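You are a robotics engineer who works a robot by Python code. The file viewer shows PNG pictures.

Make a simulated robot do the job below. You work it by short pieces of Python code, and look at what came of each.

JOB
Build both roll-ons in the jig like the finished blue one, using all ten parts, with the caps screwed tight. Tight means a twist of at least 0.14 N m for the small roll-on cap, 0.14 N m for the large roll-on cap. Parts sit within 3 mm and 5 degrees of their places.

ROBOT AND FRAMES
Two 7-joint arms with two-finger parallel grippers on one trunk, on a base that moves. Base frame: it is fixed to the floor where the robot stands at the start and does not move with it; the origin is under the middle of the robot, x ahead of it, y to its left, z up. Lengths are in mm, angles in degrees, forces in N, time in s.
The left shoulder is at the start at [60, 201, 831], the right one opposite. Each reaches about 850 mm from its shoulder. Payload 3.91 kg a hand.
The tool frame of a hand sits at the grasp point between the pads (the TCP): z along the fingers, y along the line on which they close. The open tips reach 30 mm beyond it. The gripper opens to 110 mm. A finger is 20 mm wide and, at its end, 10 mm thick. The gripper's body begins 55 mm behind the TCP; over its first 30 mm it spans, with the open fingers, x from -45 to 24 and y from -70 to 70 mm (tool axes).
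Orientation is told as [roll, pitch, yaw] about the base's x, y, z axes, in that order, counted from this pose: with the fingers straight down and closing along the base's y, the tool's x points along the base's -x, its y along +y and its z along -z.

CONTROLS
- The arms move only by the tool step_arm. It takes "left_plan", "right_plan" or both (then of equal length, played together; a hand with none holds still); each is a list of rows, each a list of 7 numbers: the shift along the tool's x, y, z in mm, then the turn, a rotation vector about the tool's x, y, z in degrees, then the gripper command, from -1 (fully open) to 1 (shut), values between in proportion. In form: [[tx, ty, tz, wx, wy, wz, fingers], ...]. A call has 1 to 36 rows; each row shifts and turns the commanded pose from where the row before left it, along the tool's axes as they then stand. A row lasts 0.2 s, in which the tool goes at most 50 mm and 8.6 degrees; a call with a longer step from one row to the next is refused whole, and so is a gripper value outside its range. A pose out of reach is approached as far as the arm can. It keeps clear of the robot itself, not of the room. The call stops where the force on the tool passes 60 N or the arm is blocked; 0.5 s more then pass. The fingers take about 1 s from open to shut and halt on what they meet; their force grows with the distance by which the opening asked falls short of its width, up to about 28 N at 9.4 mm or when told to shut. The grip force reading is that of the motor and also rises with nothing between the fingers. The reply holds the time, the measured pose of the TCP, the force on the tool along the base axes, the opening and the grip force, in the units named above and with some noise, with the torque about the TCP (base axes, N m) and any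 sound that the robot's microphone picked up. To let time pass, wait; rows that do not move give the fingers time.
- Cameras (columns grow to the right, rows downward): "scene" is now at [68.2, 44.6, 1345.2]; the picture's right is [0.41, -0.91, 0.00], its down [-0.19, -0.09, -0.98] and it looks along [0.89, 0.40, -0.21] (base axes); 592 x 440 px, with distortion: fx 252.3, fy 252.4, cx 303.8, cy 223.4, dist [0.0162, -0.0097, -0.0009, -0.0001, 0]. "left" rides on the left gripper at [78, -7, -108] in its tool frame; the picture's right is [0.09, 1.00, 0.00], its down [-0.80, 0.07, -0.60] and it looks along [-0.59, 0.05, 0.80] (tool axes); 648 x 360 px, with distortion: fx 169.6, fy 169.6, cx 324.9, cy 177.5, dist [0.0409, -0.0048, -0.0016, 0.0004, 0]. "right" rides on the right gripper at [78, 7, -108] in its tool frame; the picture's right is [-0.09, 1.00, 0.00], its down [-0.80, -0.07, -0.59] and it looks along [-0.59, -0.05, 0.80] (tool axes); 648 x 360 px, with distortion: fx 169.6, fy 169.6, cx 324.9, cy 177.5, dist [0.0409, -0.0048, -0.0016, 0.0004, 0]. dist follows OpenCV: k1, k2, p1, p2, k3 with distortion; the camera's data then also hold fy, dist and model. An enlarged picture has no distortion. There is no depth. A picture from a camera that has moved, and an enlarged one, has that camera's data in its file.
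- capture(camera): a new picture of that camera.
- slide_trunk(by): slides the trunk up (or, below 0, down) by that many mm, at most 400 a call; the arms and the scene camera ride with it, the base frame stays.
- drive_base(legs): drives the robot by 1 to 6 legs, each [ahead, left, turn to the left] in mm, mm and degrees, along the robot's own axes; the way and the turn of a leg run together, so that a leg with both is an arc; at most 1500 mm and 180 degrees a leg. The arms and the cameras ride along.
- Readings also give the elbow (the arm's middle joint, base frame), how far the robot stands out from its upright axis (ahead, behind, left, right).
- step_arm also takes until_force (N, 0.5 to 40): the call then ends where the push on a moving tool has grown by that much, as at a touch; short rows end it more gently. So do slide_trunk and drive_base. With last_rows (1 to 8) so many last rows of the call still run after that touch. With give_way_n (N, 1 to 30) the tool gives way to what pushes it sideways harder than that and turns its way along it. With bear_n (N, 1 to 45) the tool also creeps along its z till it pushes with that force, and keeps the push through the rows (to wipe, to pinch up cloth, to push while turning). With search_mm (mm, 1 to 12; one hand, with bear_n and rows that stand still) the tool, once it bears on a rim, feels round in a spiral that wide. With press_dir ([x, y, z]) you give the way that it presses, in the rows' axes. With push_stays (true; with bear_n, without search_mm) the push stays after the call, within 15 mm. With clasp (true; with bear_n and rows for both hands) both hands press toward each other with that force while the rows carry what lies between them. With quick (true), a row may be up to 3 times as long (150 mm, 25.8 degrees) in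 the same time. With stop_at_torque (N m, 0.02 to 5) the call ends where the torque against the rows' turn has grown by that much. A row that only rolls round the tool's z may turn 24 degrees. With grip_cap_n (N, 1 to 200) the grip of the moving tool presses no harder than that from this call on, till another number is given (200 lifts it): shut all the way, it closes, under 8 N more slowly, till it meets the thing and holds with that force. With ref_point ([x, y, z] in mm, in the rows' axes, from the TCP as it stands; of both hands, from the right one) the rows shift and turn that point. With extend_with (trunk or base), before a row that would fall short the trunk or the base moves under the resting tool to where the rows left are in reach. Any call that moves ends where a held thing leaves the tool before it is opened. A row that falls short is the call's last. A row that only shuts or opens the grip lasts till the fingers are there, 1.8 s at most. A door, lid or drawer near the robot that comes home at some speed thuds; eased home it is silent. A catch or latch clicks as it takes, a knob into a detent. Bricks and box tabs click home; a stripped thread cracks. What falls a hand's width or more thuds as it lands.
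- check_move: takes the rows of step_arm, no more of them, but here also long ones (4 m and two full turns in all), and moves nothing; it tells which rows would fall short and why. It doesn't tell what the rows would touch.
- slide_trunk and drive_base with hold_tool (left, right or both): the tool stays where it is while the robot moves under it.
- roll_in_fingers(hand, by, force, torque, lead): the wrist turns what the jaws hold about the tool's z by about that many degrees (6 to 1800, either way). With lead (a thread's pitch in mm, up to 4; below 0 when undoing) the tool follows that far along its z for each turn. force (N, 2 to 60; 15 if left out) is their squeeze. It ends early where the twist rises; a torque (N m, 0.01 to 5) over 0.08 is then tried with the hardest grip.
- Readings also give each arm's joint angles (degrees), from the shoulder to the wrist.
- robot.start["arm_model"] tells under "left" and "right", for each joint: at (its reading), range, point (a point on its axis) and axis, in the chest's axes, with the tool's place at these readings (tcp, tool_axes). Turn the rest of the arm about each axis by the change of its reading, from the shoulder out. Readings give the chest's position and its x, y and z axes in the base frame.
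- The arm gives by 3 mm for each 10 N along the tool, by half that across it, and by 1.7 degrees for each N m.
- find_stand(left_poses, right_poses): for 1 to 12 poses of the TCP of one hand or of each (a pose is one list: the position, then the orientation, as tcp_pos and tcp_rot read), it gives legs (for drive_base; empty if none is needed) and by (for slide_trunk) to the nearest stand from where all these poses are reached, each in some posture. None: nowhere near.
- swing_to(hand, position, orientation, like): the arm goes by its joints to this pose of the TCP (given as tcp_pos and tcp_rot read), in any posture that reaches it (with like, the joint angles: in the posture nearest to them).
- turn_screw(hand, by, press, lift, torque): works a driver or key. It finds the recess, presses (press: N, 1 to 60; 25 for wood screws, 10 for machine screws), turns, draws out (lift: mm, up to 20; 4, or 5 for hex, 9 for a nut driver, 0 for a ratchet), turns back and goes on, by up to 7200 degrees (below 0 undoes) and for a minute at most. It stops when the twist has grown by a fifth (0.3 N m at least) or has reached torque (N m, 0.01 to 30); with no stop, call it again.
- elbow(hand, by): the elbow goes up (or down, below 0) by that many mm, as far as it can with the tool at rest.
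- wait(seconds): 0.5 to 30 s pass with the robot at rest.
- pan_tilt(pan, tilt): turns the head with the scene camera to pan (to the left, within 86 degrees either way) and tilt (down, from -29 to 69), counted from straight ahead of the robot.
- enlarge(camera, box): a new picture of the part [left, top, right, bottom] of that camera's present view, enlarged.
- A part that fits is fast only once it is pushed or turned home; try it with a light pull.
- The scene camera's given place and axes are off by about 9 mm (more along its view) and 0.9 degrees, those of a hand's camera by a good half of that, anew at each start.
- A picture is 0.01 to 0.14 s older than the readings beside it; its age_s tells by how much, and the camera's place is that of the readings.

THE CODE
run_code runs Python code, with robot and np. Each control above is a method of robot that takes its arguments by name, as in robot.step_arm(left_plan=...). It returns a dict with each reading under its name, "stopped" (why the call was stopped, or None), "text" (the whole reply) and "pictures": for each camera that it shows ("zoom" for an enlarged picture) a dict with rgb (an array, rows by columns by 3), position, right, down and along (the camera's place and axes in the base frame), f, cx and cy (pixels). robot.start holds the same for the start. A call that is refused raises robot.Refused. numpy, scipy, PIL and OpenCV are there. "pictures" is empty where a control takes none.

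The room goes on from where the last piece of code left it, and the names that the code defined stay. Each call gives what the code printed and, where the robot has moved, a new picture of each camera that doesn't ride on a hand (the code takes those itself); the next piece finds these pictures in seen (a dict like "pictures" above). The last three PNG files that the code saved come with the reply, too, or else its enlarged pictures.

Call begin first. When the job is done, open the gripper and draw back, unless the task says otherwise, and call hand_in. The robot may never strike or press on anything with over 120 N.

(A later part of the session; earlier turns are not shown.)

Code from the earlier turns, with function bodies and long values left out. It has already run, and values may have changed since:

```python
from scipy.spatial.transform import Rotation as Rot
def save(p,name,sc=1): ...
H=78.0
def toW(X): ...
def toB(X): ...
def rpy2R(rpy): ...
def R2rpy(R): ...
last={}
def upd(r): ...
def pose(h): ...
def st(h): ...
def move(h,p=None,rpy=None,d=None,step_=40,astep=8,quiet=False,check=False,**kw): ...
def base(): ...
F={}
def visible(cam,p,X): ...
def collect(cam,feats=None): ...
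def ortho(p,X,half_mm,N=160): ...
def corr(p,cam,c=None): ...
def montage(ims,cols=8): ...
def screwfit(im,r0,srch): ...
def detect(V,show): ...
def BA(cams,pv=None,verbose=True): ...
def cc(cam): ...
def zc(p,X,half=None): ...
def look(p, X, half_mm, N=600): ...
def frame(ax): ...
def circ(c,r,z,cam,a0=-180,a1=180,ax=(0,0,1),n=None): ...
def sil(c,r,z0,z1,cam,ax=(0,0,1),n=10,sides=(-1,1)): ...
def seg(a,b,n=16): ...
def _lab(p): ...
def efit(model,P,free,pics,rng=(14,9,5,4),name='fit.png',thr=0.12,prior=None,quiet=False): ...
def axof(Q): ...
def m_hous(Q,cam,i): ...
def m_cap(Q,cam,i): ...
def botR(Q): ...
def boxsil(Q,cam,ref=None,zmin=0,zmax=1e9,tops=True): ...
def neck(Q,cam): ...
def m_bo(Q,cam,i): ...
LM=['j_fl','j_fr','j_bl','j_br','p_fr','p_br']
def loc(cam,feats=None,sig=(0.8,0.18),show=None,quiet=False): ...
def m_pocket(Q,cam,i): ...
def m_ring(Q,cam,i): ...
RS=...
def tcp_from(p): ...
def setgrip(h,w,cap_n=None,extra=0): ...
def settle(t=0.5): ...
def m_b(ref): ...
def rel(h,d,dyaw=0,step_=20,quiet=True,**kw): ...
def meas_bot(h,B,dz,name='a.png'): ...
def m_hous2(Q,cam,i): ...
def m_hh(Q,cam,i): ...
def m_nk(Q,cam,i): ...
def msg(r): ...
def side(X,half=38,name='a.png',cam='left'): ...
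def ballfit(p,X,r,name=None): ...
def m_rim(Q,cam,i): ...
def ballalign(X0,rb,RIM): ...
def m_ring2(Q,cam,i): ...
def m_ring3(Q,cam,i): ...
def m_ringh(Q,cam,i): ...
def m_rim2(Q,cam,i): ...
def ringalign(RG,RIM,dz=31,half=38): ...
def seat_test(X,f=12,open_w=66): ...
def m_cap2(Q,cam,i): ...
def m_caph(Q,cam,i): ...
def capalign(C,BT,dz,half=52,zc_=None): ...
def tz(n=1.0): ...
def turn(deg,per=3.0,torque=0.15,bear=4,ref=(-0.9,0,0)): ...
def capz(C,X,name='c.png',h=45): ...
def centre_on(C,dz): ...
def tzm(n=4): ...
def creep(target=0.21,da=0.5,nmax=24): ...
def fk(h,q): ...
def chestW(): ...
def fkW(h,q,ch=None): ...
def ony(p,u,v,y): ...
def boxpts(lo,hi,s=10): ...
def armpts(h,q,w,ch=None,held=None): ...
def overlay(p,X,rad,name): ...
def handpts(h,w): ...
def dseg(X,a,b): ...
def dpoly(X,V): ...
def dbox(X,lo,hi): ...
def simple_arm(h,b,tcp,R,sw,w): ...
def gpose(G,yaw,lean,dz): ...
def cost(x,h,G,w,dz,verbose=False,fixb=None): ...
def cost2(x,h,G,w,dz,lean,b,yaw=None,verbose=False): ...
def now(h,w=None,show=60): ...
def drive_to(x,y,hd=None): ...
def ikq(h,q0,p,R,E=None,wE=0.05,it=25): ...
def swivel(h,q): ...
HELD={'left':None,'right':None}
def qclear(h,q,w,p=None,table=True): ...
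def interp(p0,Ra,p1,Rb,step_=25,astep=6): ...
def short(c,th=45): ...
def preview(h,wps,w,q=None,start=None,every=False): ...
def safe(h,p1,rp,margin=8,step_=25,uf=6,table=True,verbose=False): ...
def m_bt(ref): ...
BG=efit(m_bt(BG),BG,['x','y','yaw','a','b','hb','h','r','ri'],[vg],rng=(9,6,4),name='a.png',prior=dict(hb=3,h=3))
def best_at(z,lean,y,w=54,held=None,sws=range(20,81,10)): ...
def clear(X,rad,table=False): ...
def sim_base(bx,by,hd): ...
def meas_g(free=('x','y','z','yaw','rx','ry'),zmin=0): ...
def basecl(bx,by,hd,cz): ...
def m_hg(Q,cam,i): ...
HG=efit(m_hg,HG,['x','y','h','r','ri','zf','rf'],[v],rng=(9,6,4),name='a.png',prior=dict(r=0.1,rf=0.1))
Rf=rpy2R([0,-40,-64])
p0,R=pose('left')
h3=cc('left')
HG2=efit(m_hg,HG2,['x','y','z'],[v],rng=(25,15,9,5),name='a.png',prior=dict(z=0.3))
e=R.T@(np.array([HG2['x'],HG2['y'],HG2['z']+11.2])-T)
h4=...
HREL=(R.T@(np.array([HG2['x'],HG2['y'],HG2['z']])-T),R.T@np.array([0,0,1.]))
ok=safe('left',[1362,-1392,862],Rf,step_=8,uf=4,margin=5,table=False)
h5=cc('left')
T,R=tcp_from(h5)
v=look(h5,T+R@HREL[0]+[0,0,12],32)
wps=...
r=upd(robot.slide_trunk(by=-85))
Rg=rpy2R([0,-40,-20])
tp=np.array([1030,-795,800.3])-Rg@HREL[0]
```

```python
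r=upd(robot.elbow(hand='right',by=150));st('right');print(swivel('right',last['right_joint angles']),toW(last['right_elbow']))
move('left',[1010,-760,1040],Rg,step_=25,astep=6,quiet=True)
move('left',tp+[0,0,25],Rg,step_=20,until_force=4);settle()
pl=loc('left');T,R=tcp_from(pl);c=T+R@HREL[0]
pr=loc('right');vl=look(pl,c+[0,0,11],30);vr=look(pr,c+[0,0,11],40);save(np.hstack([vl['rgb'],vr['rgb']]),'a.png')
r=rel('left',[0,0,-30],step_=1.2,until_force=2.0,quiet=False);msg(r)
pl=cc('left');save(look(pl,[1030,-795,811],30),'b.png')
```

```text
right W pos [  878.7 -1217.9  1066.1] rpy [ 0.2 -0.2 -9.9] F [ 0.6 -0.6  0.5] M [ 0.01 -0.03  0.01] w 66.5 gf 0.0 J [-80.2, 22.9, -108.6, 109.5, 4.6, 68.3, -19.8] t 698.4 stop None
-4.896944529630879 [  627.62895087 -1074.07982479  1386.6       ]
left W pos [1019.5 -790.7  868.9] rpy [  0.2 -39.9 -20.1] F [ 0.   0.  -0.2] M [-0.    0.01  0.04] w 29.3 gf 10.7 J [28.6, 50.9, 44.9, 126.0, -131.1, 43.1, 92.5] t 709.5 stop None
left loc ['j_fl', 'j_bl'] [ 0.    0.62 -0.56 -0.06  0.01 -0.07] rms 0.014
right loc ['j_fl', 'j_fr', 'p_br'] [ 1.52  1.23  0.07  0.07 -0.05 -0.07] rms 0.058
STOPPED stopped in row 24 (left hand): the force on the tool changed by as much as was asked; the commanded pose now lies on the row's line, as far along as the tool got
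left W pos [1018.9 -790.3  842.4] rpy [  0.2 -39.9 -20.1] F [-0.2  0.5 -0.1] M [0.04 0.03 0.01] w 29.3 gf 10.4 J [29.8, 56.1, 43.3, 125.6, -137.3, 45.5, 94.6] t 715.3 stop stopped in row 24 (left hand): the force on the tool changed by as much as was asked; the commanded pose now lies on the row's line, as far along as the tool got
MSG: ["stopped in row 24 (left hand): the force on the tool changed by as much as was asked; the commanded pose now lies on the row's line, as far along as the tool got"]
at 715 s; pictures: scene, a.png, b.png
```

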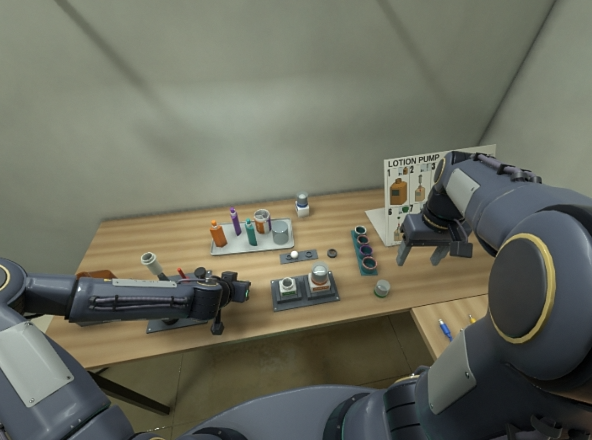

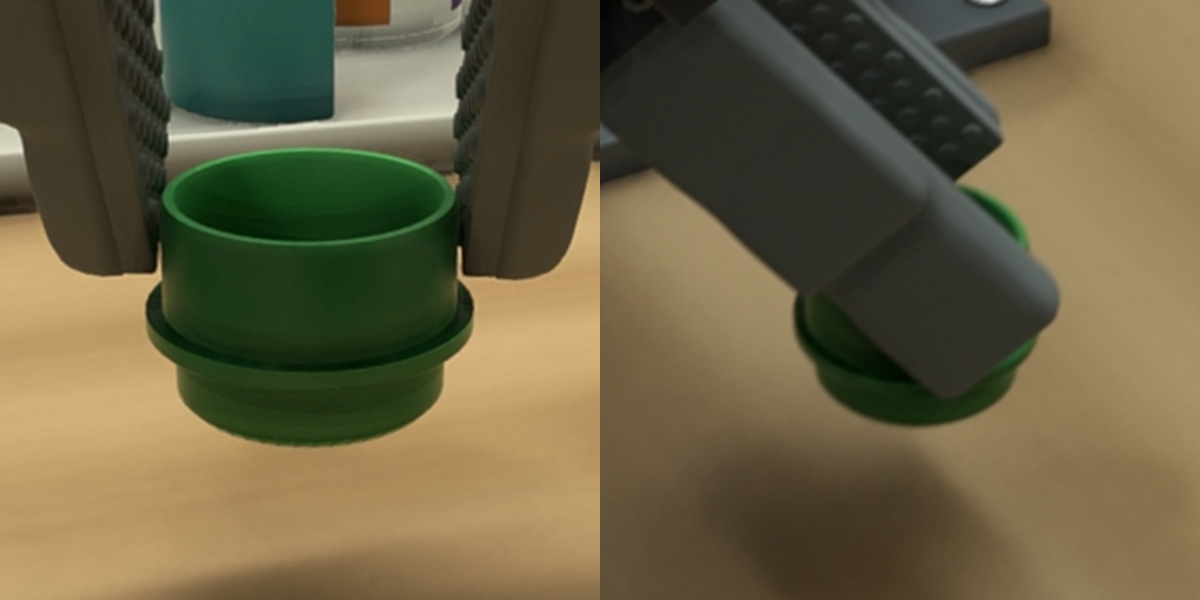

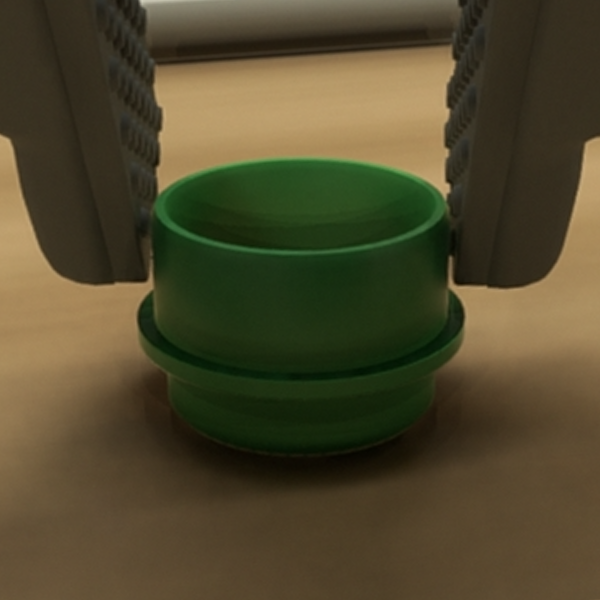

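```python
setgrip('left',50);HELD['left']=None
rel('left',[-10,0,50],step_=12)
move('left',[1000,-760,1040],[0,-40,-50],step_=25,quiet=True)
move('left',[900,-560,1080],[0,-35,-85],quiet=True);setgrip('left',110)
r=upd(robot.swing_to(hand='right',position=[float(x) for x in toB([950,-1120,1080])],orientation=[0,0,H],like=[-28.5,14,-27,100,-13,68,9]));msg(r);st('right')
setgrip('right',52)
move('right',[1030,-795,1000],[0,0,0],step_=30,quiet=True)
move('right',[1030,-795,872],[0,0,0],step_=20);settle()
p=loc('right');T,R=tcp_from(p);print(T.round(2),R2rpy(R).round(2));v=look(p,[1030,-795,811],28)
HG3=dict(HG,x=1030,y=-795,z=800.3,zf=7.3,h=21,r=14.6,ri=13.1,rf=16.7)
HG3=efit(m_hous2,HG3,['x','y'],[v],name=None,rng=(25,15,9,5))
HG3=efit(m_hous2,HG3,['x','y','r','ri','rf','zf'],[v],name='a.png',rng=(6,5,4))
```

```text
left W pos [1019.1 -789.6  842.5] rpy [  0.1 -39.9 -20.1] F [ 0.3 -0.5  0. ] M [-0.01 -0.03 -0.02] w 50.0 gf 0.0 J [29.8, 56.0, 43.3, 125.4, -137.1, 45.3, 94.4] t 716.1 stop None
left W pos [ 899.7 -559.8 1078. ] rpy [ -0.2 -34.9 -85. ] F [0.4 0.5 0.3] M [-0.01 -0.01 -0.02] w 109.7 gf 0.1 J [91.9, 51.0, 111.5, 98.9, -34.5, 92.9, -64.8] t 723.2 stop None
right W pos [  951.3 -1120.2  1079.1] rpy [-0.1 -0.1  0.2] F [0.8 0.3 0.2] M [-0.02 -0.    0.02] w 66.5 gf 0.0 J [-32.8, 10.7, -27.3, 99.5, -15.8, 73.6, 10.0] t 726.2 stop None
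right W pos [  951.1 -1120.7  1078.6] rpy [-0.2  0.   0.2] F [0.5 0.7 0.5] M [-0.02 -0.02 -0.02] w 52.1 gf 0.0 J [-32.8, 10.7, -27.4, 99.5, -15.8, 73.7, 9.9] t 727.5 stop None
right W pos [1032.4 -793.3  873.5] rpy [ 0.4 -0.2  0.2] F [-0.7 -0.1  0.8] M [-0.    0.02  0.  ] w 52.1 gf 0.2 J [-42.4, 63.8, -13.9, 74.1, -4.6, 54.1, 37.3] t 733.0 stop None
right loc ['j_fl', 'j_bl', 'p_fr', 'p_br'] [-1.31 -0.74 -0.33  0.02 -0.18 -0.08] rms 0.051
[1031.35 -795.04  872.91] [ 0.2  -0.19  0.18]
{'x': 1029.96, 'y': -796.53} med res 1.51
{'x': 1029.81, 'y': -796.36, 'r': 14.49, 'ri': 12.89, 'rf': 16.42, 'zf': 8.01} med res 0.24
at 734 s; pictures: scene, a.png
```

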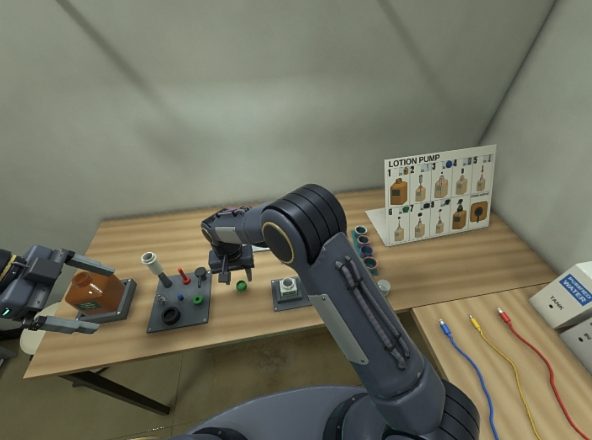

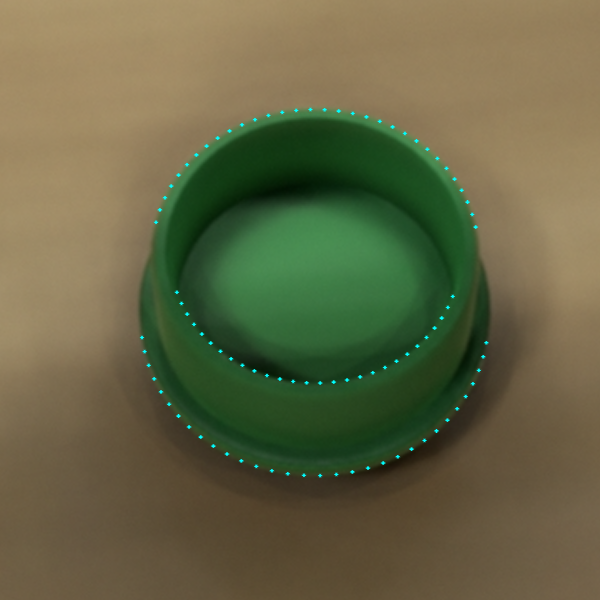

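```python
HG=HG3
p0,Ra=pose('right')
move('right',p0+[HG['x']-T[0],HG['y']-T[1],841.8-T[2]],rpy2R([-0.25,0.2,0])@rpy2R([0,0,0]).T@Ra,step_=8,until_force=4,quiet=True);settle()
p=loc('right');T,R=tcp_from(p);v=look(p,[HG['x'],HG['y'],811],28)
HG=efit(m_hous2,HG,['x','y'],[v],name=None,rng=(25,15,9,5));print(T.round(2),R2rpy(R).round(2))
if abs(HG['x']-T[0])<1.5 and abs(HG['y']-T[1])<2.5:
    setgrip('right',0,cap_n=20,extra=1)
    r=rel('right',[0,0,100],step_=20);msg(r)
    move('right',[985.4,-935.3,942],[0,0,0],step_=25,quiet=True)
    move('right',[985.4,-935.3,912],[0,0,0],step_=10)
    move('left',[985,-740,1010],[0,-45,-90],quiet=True)
    move('left',[985,-805,910],[0,-45,-90]);settle()
    def m_nkg(ref):
        def m(Q,cam,i):
            c=[Q['x'],Q['y'],Q['z']]
            if i==0: return boxsil(Q,cam,ref,zmin=25,tops=False)+[circ(c,Q['ri'],Q['h'],cam,-45,45)]
            return [circ(c,Q['ri'],Q['h'],cam,-120,120)]+sil(c,Q['r'],Q['h']-3,Q['h']-0.5,cam,n=4)+sil(c,Q['r'],Q['hb']+1,Q['hb']+4,cam,n=4)+boxsil(Q,cam,ref,zmin=30,tops=False)
        return m
    def housalign(Hq,Bg):
        pr=loc('right');T,R=tcp_from(pr);pl=loc('left');print(T.round(2),R2rpy(R).round(2))
        vr=look(pr,[985.5,-935.5,868],34);vl=look(pl,[985.5,-935.5,868],34)
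        Hq=efit(m_hh,dict(Hq,x=T[0],y=T[1],z=T[2]-41.7,tx=0,ty=0),['x','y','z'],[vr,vl],name=None,rng=(14,9,5),quiet=True)
        Hq=efit(m_hh,Hq,['x','y','z','tx','rp'],[vr,vl],name='a.png',rng=(5,4,4))
        Bg=efit(m_nkg(Bg),Bg,['x','y','z'],[vr,vl],name='b.png',rng=(10,7,5,4));return Hq,Bg
    Hq,Bg=housalign(dict(HG,rp=13.6),dict(BG,x=985.2,y=-935.2,z=806,yaw=-0.35,ri=14.6))
```

```text
right loc ['j_fl', 'j_bl', 'p_fr'] [-0.45  0.47 -0.66  0.   -0.02 -0.02] rms 0.015
{'x': 1029.68, 'y': -796.53} med res 0.25
[1029.05 -796.63  842.43] [-0.27 -0.03  0.19]
right W pos [1029.5 -795.4  843.1] rpy [0.  0.2 0.2] F [-0.4  1.  -0.8] M [ 0.02 -0.02  0.04] w 29.0 gf 16.4 J [-41.5, 66.9, -13.8, 74.5, -4.6, 51.0, 37.3] t 737.4 stop None
right W pos [ 985.9 -932.9  911.2] rpy [-0.2 -0.3  0.2] F [1.5 0.3 0.5] M [-0.03  0.03 -0.01] w 29.0 gf 16.4 J [-37.4, 42.7, -17.5, 100.2, -9.3, 46.7, 29.7] t 741.5 stop None
left W pos [ 983.9 -804.7  909.5] rpy [  0.3 -45.1 -90.3] F [-0.4  0.4  0.2] M [-0.03  0.03  0.03] w 109.7 gf 0.1 J [53.5, 69.0, 74.8, 109.2, -54.1, 51.3, -49.9] t 744.3 stop None
right loc ['j_fl', 'j_fr', 'j_bl', 'p_br'] [ 0.52 -0.44 -0.53  0.13  0.03 -0.07] rms 0.075
left loc ['j_fl', 'j_bl'] [ 0.73  0.57  0.23 -0.14  0.17  0.03] rms 0.005
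[ 986.42 -934.11  911.91] [-0.21 -0.21  0.22]
{'x': 987.8, 'y': -934.25, 'z': 868.57, 'tx': -0.84, 'rp': 13.67} med res 0.45
{'x': 985.22, 'y': -935.57, 'z': 805.06} med res 0.25
at 745 s; pictures: scene, a.png, b.png
```

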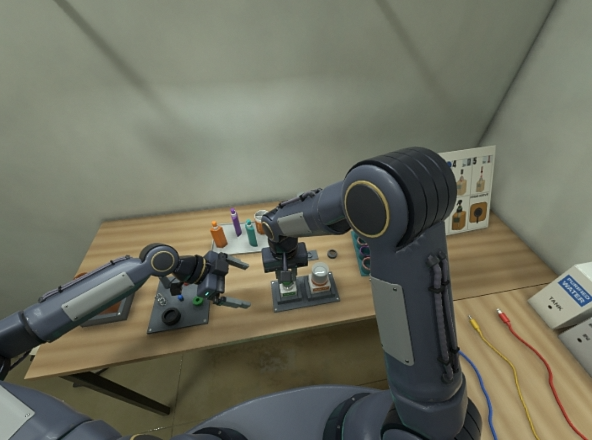

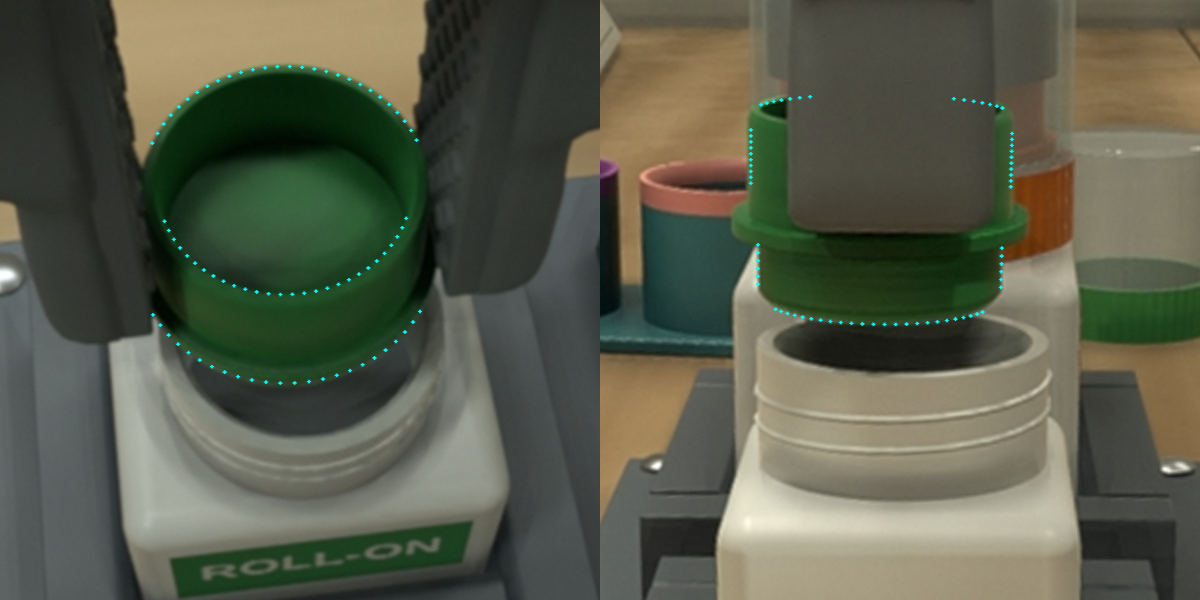

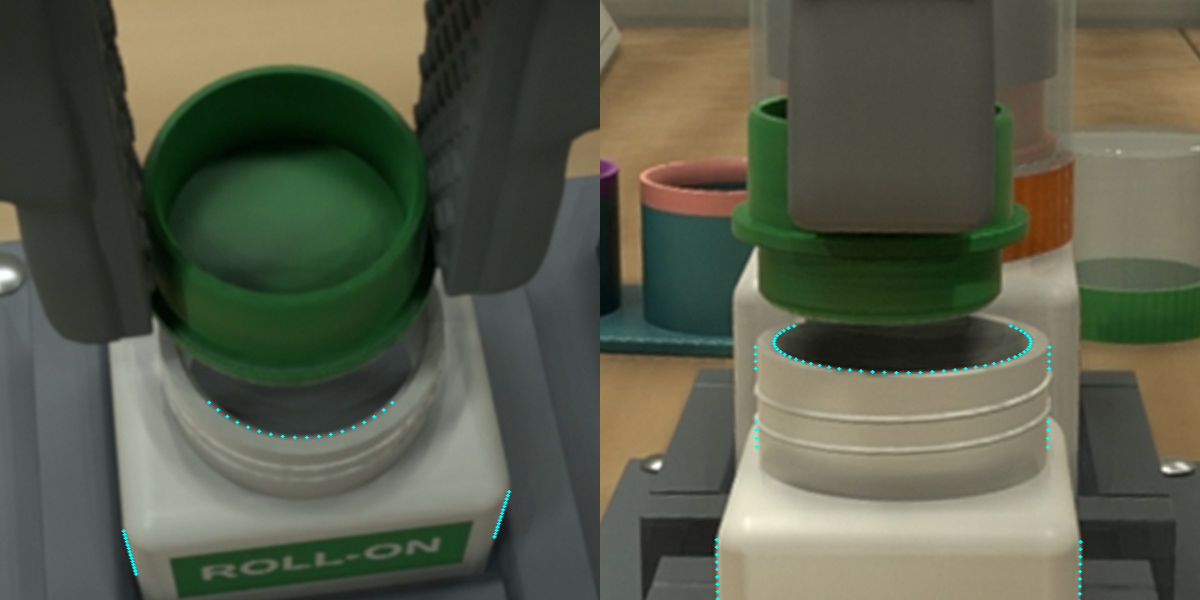

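```python
def nudge(h,d,rot=(0,0,0),pivot=None):
    p0,Ra=pose(h);Q=Rot.from_euler('xyz',rot,degrees=True).as_matrix();pv=np.zeros(3) if pivot is None else np.array(pivot,float)
    move(h,p0+np.array(d,float)+pv-Q@pv,Q@Ra,quiet=True);settle()
nudge('right',[Bg['x']-Hq['x'],Bg['y']-Hq['y'],-1.5],(0.2,0.6,0),(0,0,-42))
Hq,Bg=housalign(Hq,Bg)
e=np.array([Bg['x']-Hq['x'],Bg['y']-Hq['y']]);print(e)
if np.abs(e).max()<1.0:
    if np.abs(e).max()>0.25: nudge('right',[e[0],e[1],0])
    r=rel('right',[0,0,-16],step_=1.0,until_force=5,quiet=False);msg(r)
    v=side([985,-935.5,864],34,'c.png')
```

```text
right loc ['j_fl', 'j_fr', 'j_bl'] [-0.44 -0.4  -0.18  0.05 -0.09  0.08] rms 0.059
left loc ['j_fl', 'j_bl'] [ 0.78  0.56  0.26 -0.15  0.18  0.05] rms 0.005
[ 984.08 -935.9   910.31] [0.3  0.22 0.23]
{'x': 985.2, 'y': -935.83, 'z': 867.0, 'tx': -0.47, 'rp': 13.69} med res 0.28
{'x': 985.19, 'y': -935.48, 'z': 805.08} med res 0.25
[-0.01050717  0.35743581]
STOPPED stopped in row 16 (right hand): the force on the tool changed by as much as was asked; the commanded pose now lies on the row's line, as far along as the tool got
right W pos [ 983.1 -934.2  898.2] rpy [0.3 0.2 0.2] F [0.6 0.1 0.2] M [-0.05 -0.    0.01] w 29.0 gf 16.0 J [-36.2, 44.3, -17.1, 101.3, -9.0, 44.0, 29.2] t 750.5 stop stopped in row 16 (right hand): the force on the tool changed by as much as was asked; the commanded pose now lies on the row's line, as far along as the tool got
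MSG: ['heard: snap', "stopped in row 16 (right hand): the force on the tool changed by as much as was asked; the commanded pose now lies on the row's line, as far along as the tool got"]
at 750 s; pictures: scene, a.png, b.png, c.png
```

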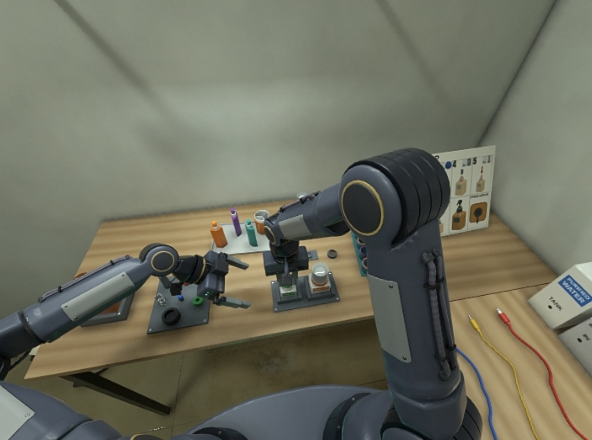

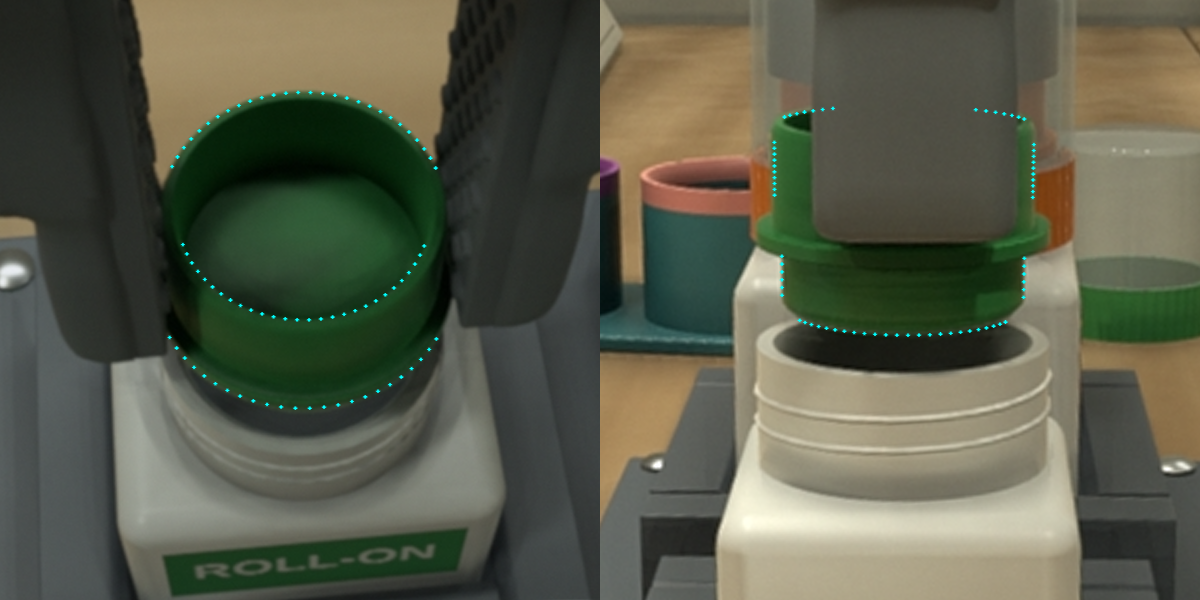

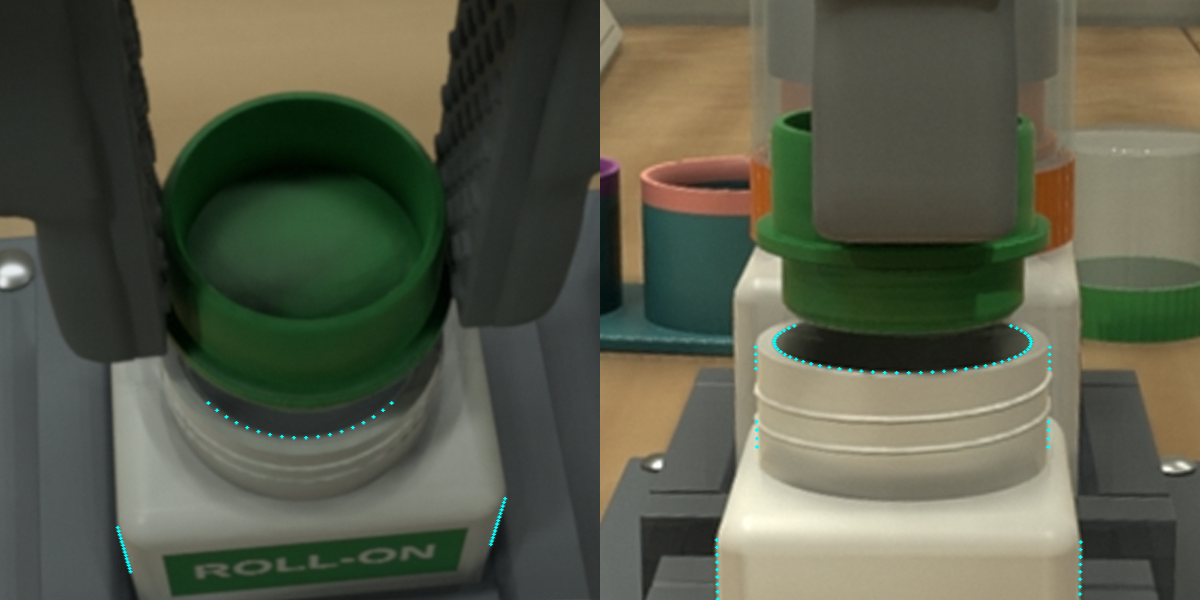

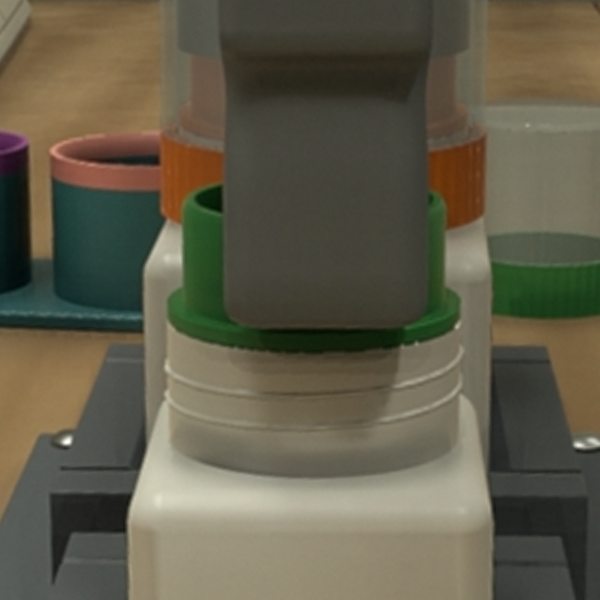

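```python
seat_test([985,-935.5,864],f=12,open_w=46)
move('right',[1114,-976.3,960],[0,0,90],quiet=True)
move('right',[1114,-976.3,872],[0,0,90],step_=20);settle()
p=loc('right',LM);T,R=tcp_from(p);print(T.round(2),R2rpy(R).round(2))
o,d,D,s=ballfit(p,F['ballS'],12.6,'b.png');X=o+d*(815.8-o[2])/d[2];print(X,o+d*D,s)
```

```text
right W pos [ 983.6 -934.   897.6] rpy [ 0.4 -0.1  0.2] F [-1.4 -1.2 12.2] M [-0.07 -0.04  0.03] w 29.0 gf 16.2 J [-36.1, 44.5, -17.0, 101.1, -9.0, 43.8, 29.1] t 751.6 stop None
right W pos [ 983.5 -932.9  901.3] rpy [0.4 0.  0.1] F [ 0.4 -0.1 -0.4] M [-0.02 -0.11 -0.04] w 29.0 gf 16.0 J [-36.3, 43.9, -17.1, 101.2, -9.0, 44.3, 29.2] t 753.1 stop None
STOPPED stopped in row 7 (right hand): the force on the tool changed by as much as was asked; the commanded pose now lies on the row's line, as far along as the tool got
right W pos [ 983.6 -934.9  898.8] rpy [0.4 0.  0.1] F [ 0.9 -0.   0.2] M [-0.01 -0.07  0.  ] w 29.0 gf 16.6 J [-36.2, 44.3, -17.1, 101.4, -9.0, 43.8, 29.2] t 755.0 stop stopped in row 7 (right hand): the force on the tool changed by as much as was asked; the commanded pose now lies on the row's line, as far along as the tool got
MSG: ["stopped in row 7 (right hand): the force on the tool changed by as much as was asked; the commanded pose now lies on the row's line, as far along as the tool got"]
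right W pos [ 983.5 -935.4  897.7] rpy [0.3 0.1 0.2] F [-0.7  0.1  0.6] M [-0.02 -0.02  0.03] w 46.1 gf 0.0 J [-36.2, 44.4, -17.1, 101.4, -9.0, 43.7, 29.2] t 755.7 stop None
right W pos [1114.4 -976.1  870.9] rpy [ 0.1 -0.1 90.2] F [0.5 0.6 0.3] M [ 0.01  0.   -0.02] w 46.1 gf 0.1 J [-11.6, 57.1, 2.7, 73.2, -26.1, 57.3, -61.7] t 761.1 stop None
right loc [] [0. 0. 0. 0. 0. 0.] rms None
[1114.19 -976.13  870.77] [2.00e-02 5.00e-02 8.95e+01]
[1114.98948304 -976.27713711  815.8       ] [1114.98950358 -976.27698898  815.79970625] 2.981245982197524
at 762 s; pictures: scene, a.png, b.png
```

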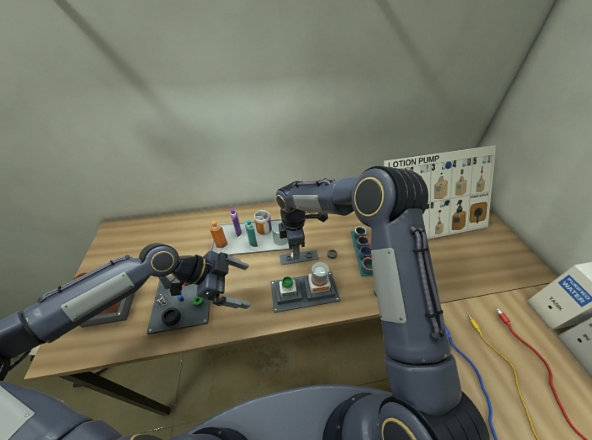

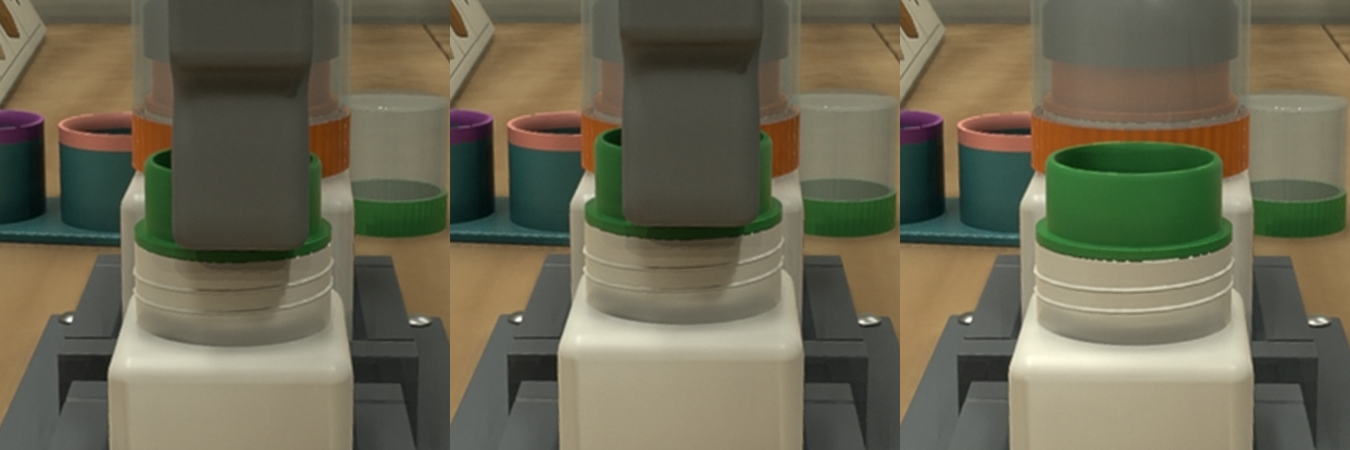

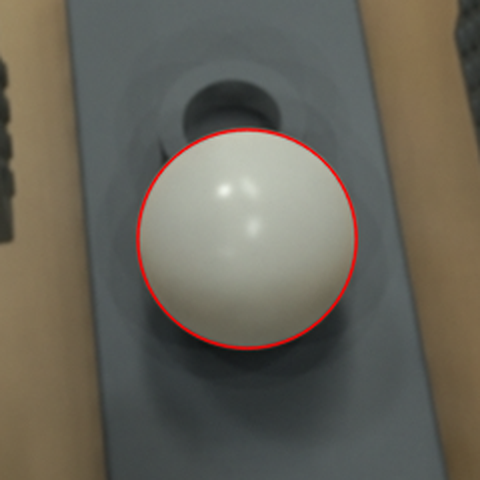

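```python
setgrip('right',36)
r=rel('right',[X[0]-T[0],X[1]-T[1],841.2-T[2]],step_=6,until_force=3);settle()
p=cc('right');T,R=tcp_from(p);print(T.round(2),R2rpy(R).round(2))
o,d,D,s=ballfit(p,F['ballS'],12.6);X=o+d*D;print(X,X-T,s)
if np.abs(X-T)[:2].max()>0.5 and np.abs(X-T)[:2].max()<3:
    nudge('right',[X[0]-T[0],X[1]-T[1],0])
    p=cc('right');T,R=tcp_from(p);o,d,D,s=ballfit(p,F['ballS'],12.6);X=o+d*D;print(X-T)
if np.abs(X-T)[:2].max()<1.5:
    setgrip('right',0,cap_n=7,extra=2)
    r=rel('right',[0,0,25],step_=6,quiet=False);msg(r)
    p=cc('right');T,R=tcp_from(p);o,d,D,s=ballfit(p,T-[0,0,25],12.6,'a.png');BOFF=R.T@(o+d*D-T);print(BOFF)
```

```text
right W pos [1112.5 -976.4  872. ] rpy [ 0.2  0.2 89.5] F [ 0.1  0.3 -0.9] M [ 0.04 -0.01  0.02] w 35.8 gf 0.1 J [-11.8, 57.1, 2.5, 73.1, -26.0, 57.6, -61.1] t 762.7 stop None
[1114.63 -977.21  841.62] [ 0.15  0.23 89.55]
[1114.75863489 -977.15825777  815.96382816] [  0.12966473   0.05645213 -25.65274001] 2.9517702937514705
right W pos [1114.4 -976.4  843.1] rpy [-0.3  0.3 89.5] F [ 0.1 -2.3  3.3] M [-0.07  0.04 -0.01] w 24.2 gf 7.9 J [-11.2, 60.0, 1.8, 73.5, -26.9, 53.9, -60.5] t 766.8 stop None
right W pos [1115.2 -976.5  867.8] rpy [-0.3  0.2 89.5] F [-0.2 -0.6 -0.2] M [-0.01  0.03 -0.01] w 24.2 gf 7.3 J [-11.8, 57.5, 2.4, 73.3, -26.3, 56.6, -60.9] t 768.2 stop None
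[-0.39483019 -0.05797506 26.42526836]
at 768 s; pictures: scene, a.png
```

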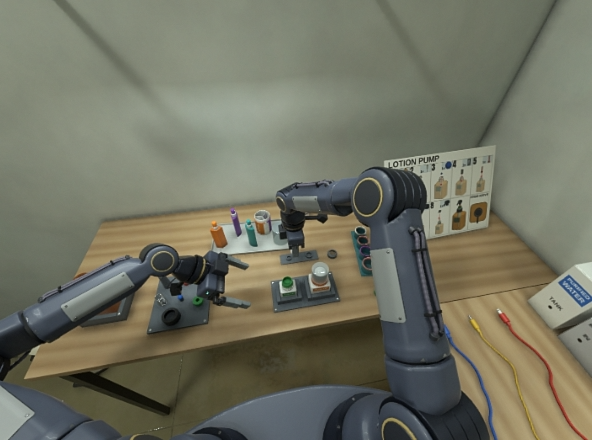

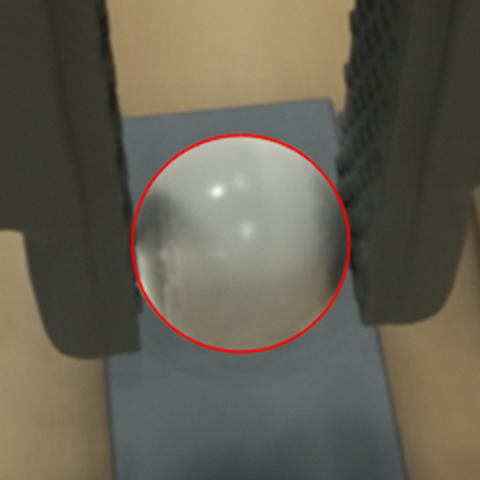

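```python
rel('right',[0,0,95],step_=15)
move('right',[985,-935.4,962],[0,0,0],step_=15,astep=5,quiet=True)
move('right',[985,-935.4,921],[0,0,0],step_=10);settle()
def m_rimg(Q,cam,i):
    c=[Q['x'],Q['y'],Q['z']];ax=axof(Q)
    if i==0: return [circ(c,Q['ri'],0,cam,-60,60,ax),circ(c,Q['rf'],-Q['df'],cam,-60,60,ax)]
    return [circ(c,Q['ri'],0,cam,-70,70,ax)]+sil(c,Q['r'],-8,-1.5,cam,ax)
def ballalign(RIM,rb=12.6):
    pr=loc('right',LM);T,R=tcp_from(pr);pl=loc('left',LM);Xb=T+R@BOFF
    a=ballfit(pr,Xb,rb);Xb=a[0]+a[1]*a[2];print('ball',Xb.round(2),a[3],'tcp',T.round(2))
    vr=look(pr,[RIM['x'],RIM['y'],RIM['z']+7],32);vl=look(pl,[RIM['x'],RIM['y'],RIM['z']+7],32)
    RIM=efit(m_rimg,RIM,['x','y','z'],[vr,vl],name='a.png',rng=(14,10,7,5,4));return Xb,RIM
Xb,RIMS=ballalign(dict(x=985,y=-935.5,z=876.8,r=14.5,ri=12.95,rf=16.5,df=13))
```

```text
right W pos [ 984.3 -935.   920.6] rpy [ 0.2 -0.3  0.2] F [-0.1  0.3  0. ] M [ 0.    0.   -0.01] w 24.2 gf 7.0 J [-36.0, 41.5, -15.8, 100.6, -10.6, 47.2, 30.4] t 775.3 stop None
right loc ['j_fl', 'j_fr', 'j_bl', 'p_br'] [-0.    0.21  0.94 -0.04 -0.05  0.04] rms 0.055
left loc ['j_fl', 'j_bl'] [ 0.77  0.53  0.37 -0.15  0.17  0.05] rms 0.007
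ball [ 985.87 -936.12  893.54] 2.2811821576362017 tcp [ 985.01 -936.06  920.76]
{'x': 984.87, 'y': -934.95, 'z': 876.81} med res 0.49
at 776 s; pictures: scene, a.png
```

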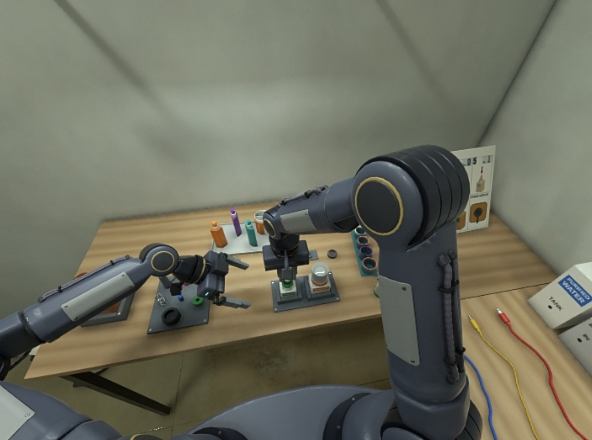

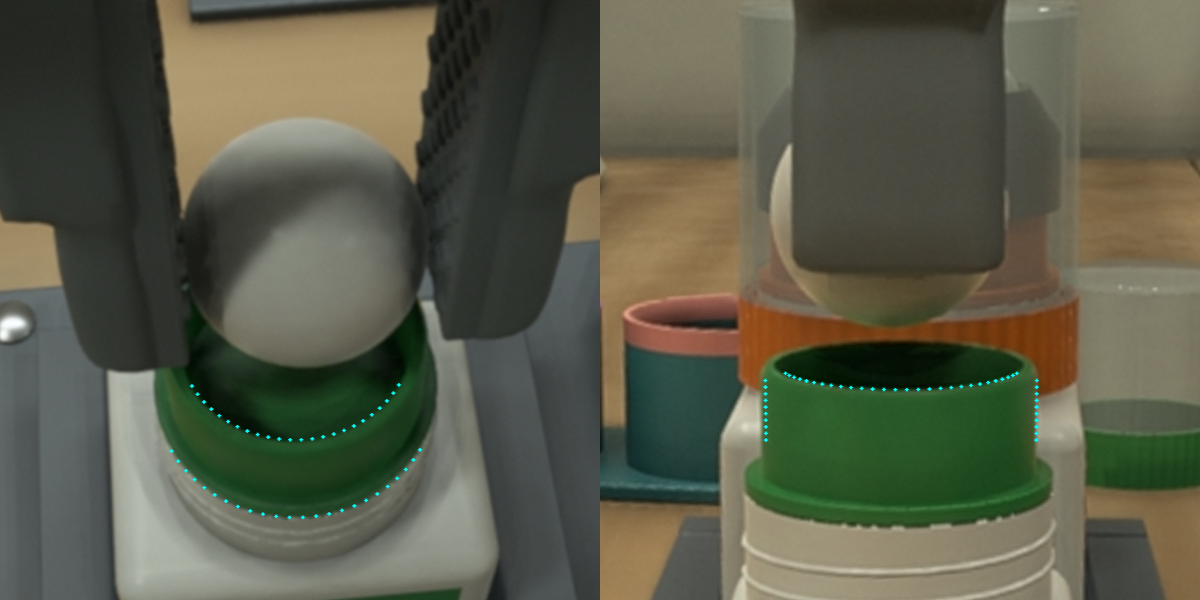

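```python
nudge('right',[RIMS['x']-Xb[0]-0.2,RIMS['y']-Xb[1],-4])
Xb,RIMS=ballalign(RIMS)
e=np.array([RIMS['x']-Xb[0],RIMS['y']-Xb[1]]);print(e)
if np.abs(e).max()<1.2:
    if np.abs(e).max()>0.3: nudge('right',[e[0],e[1],0])
    r=rel('right',[0,0,-14],step_=1.0,until_force=2.0,quiet=False);msg(r)
    v1=side([985,-935.5,878],32,name='b.png')
```

```text
right loc ['j_fl', 'j_fr', 'j_bl', 'p_br'] [ 0.78  0.84 -0.36  0.   -0.19 -0.04] rms 0.056
left loc ['j_fl', 'j_bl'] [ 0.77  0.54  0.3  -0.14  0.18  0.04] rms 0.006
ball [ 985.41 -934.95  889.53] 2.37243490797551 tcp [ 984.78 -934.95  916.41]
{'x': 984.93, 'y': -935.03, 'z': 876.8} med res 0.47
[-0.47173776 -0.08245616]
STOPPED stopped in row 10 (right hand): the force on the tool changed by as much as was asked; the commanded pose now lies on the row's line, as far along as the tool got
right W pos [ 983.4 -934.2  908.1] rpy [ 0.2 -0.3  0.2] F [0.3 0.1 1.3] M [-0.    0.01  0.02] w 24.2 gf 6.8 J [-35.8, 42.8, -15.8, 101.3, -10.6, 45.1, 30.6] t 780.4 stop stopped in row 10 (right hand): the force on the tool changed by as much as was asked; the commanded pose now lies on the row's line, as far along as the tool got
MSG: ["stopped in row 10 (right hand): the force on the tool changed by as much as was asked; the commanded pose now lies on the row's line, as far along as the tool got"]
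at 780 s; pictures: scene, a.png, b.png
```

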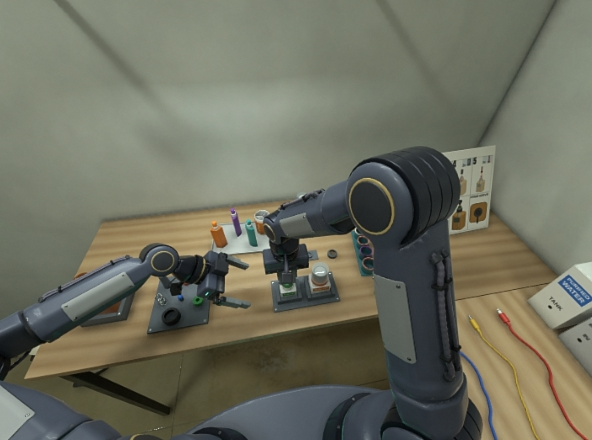

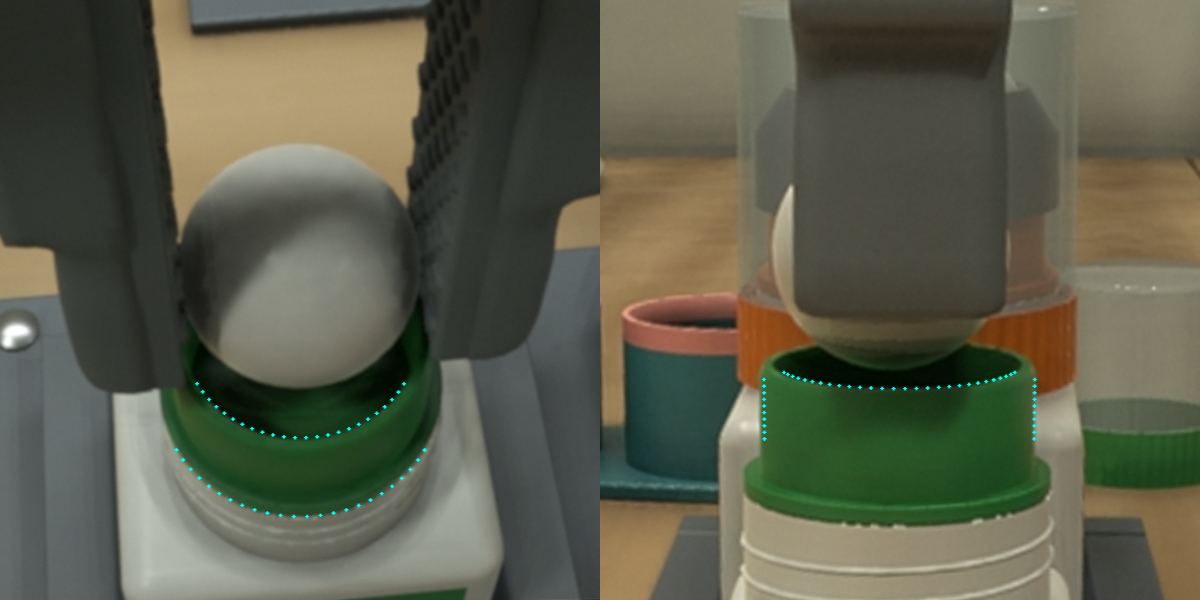

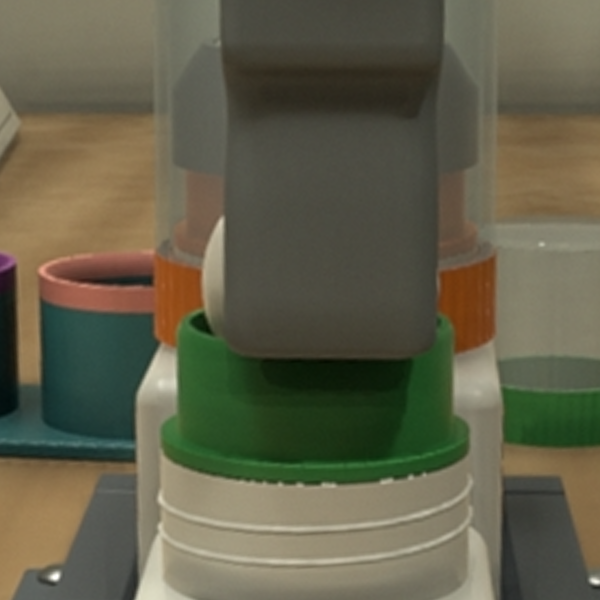

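```python
r=setgrip('right',33);msg(r)
r=settle(1.0);msg(r)
rel('right',[0,0,55],step_=12);r=settle(0.5)
v1=side([985,-935.5,878],32,name='a.png')
setgrip('right',52)
move('right',[1103.5,-1104.7,970],[0,0,0],step_=30,quiet=True)
move('right',[1103.5,-1104.7,860],[0,0,0],step_=20);settle()
p=loc('right');T,R=tcp_from(p);print(T.round(2),R2rpy(R).round(2))
v=look(p,[1103.5,-1104.7,808],26)
RS=dict(RS,ri=11.2,rt=12.7,h=14.9,hs=10.2)
RS=efit(m_ring3,RS,['x','y'],[v],rng=(20,12,8,5),name=None)
RS=efit(m_ring3,RS,['x','y','ri','rt'],[v],rng=(6,5),name='b.png')
```

```text
right W pos [ 983.2 -934.3  908.5] rpy [ 0.2 -0.2  0.2] F [-0.3  0.  -0.1] M [-0.01 -0.   -0.01] w 33.2 gf 0.0 J [-35.8, 42.8, -15.8, 101.3, -10.6, 45.3, 30.7] t 781.2 stop None
right W pos [ 983.7 -934.1  963.2] rpy [ 0.1 -0.2  0.2] F [-0.6 -0.7 -0.2] M [-0.02 -0.02  0.01] w 52.2 gf 0.1 J [-37.9, 36.9, -15.8, 98.4, -10.7, 54.4, 30.7] t 784.8 stop None
right W pos [ 1102.6 -1106.4   859.3] rpy [-0.3  0.3 -0.3] F [-0.   0.2  0. ] M [ 0.01 -0.01 -0.01] w 52.2 gf 0.1 J [-9.5, 51.6, -16.6, 79.6, -9.7, 50.2, 5.1] t 788.2 stop None
right loc ['j_bl', 'j_br'] [ 0.63 -0.02 -0.62  0.05  0.18  0.05] rms 0.003
[ 1103.25 -1105.66   858.7 ] [-0.1   0.32 -0.19]
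{'x': 1103.39, 'y': -1105.67} med res 1.04
{'x': 1103.44, 'y': -1105.66, 'ri': 11.54, 'rt': 12.27} med res 0.46
at 789 s; pictures: scene, a.png, b.png
```

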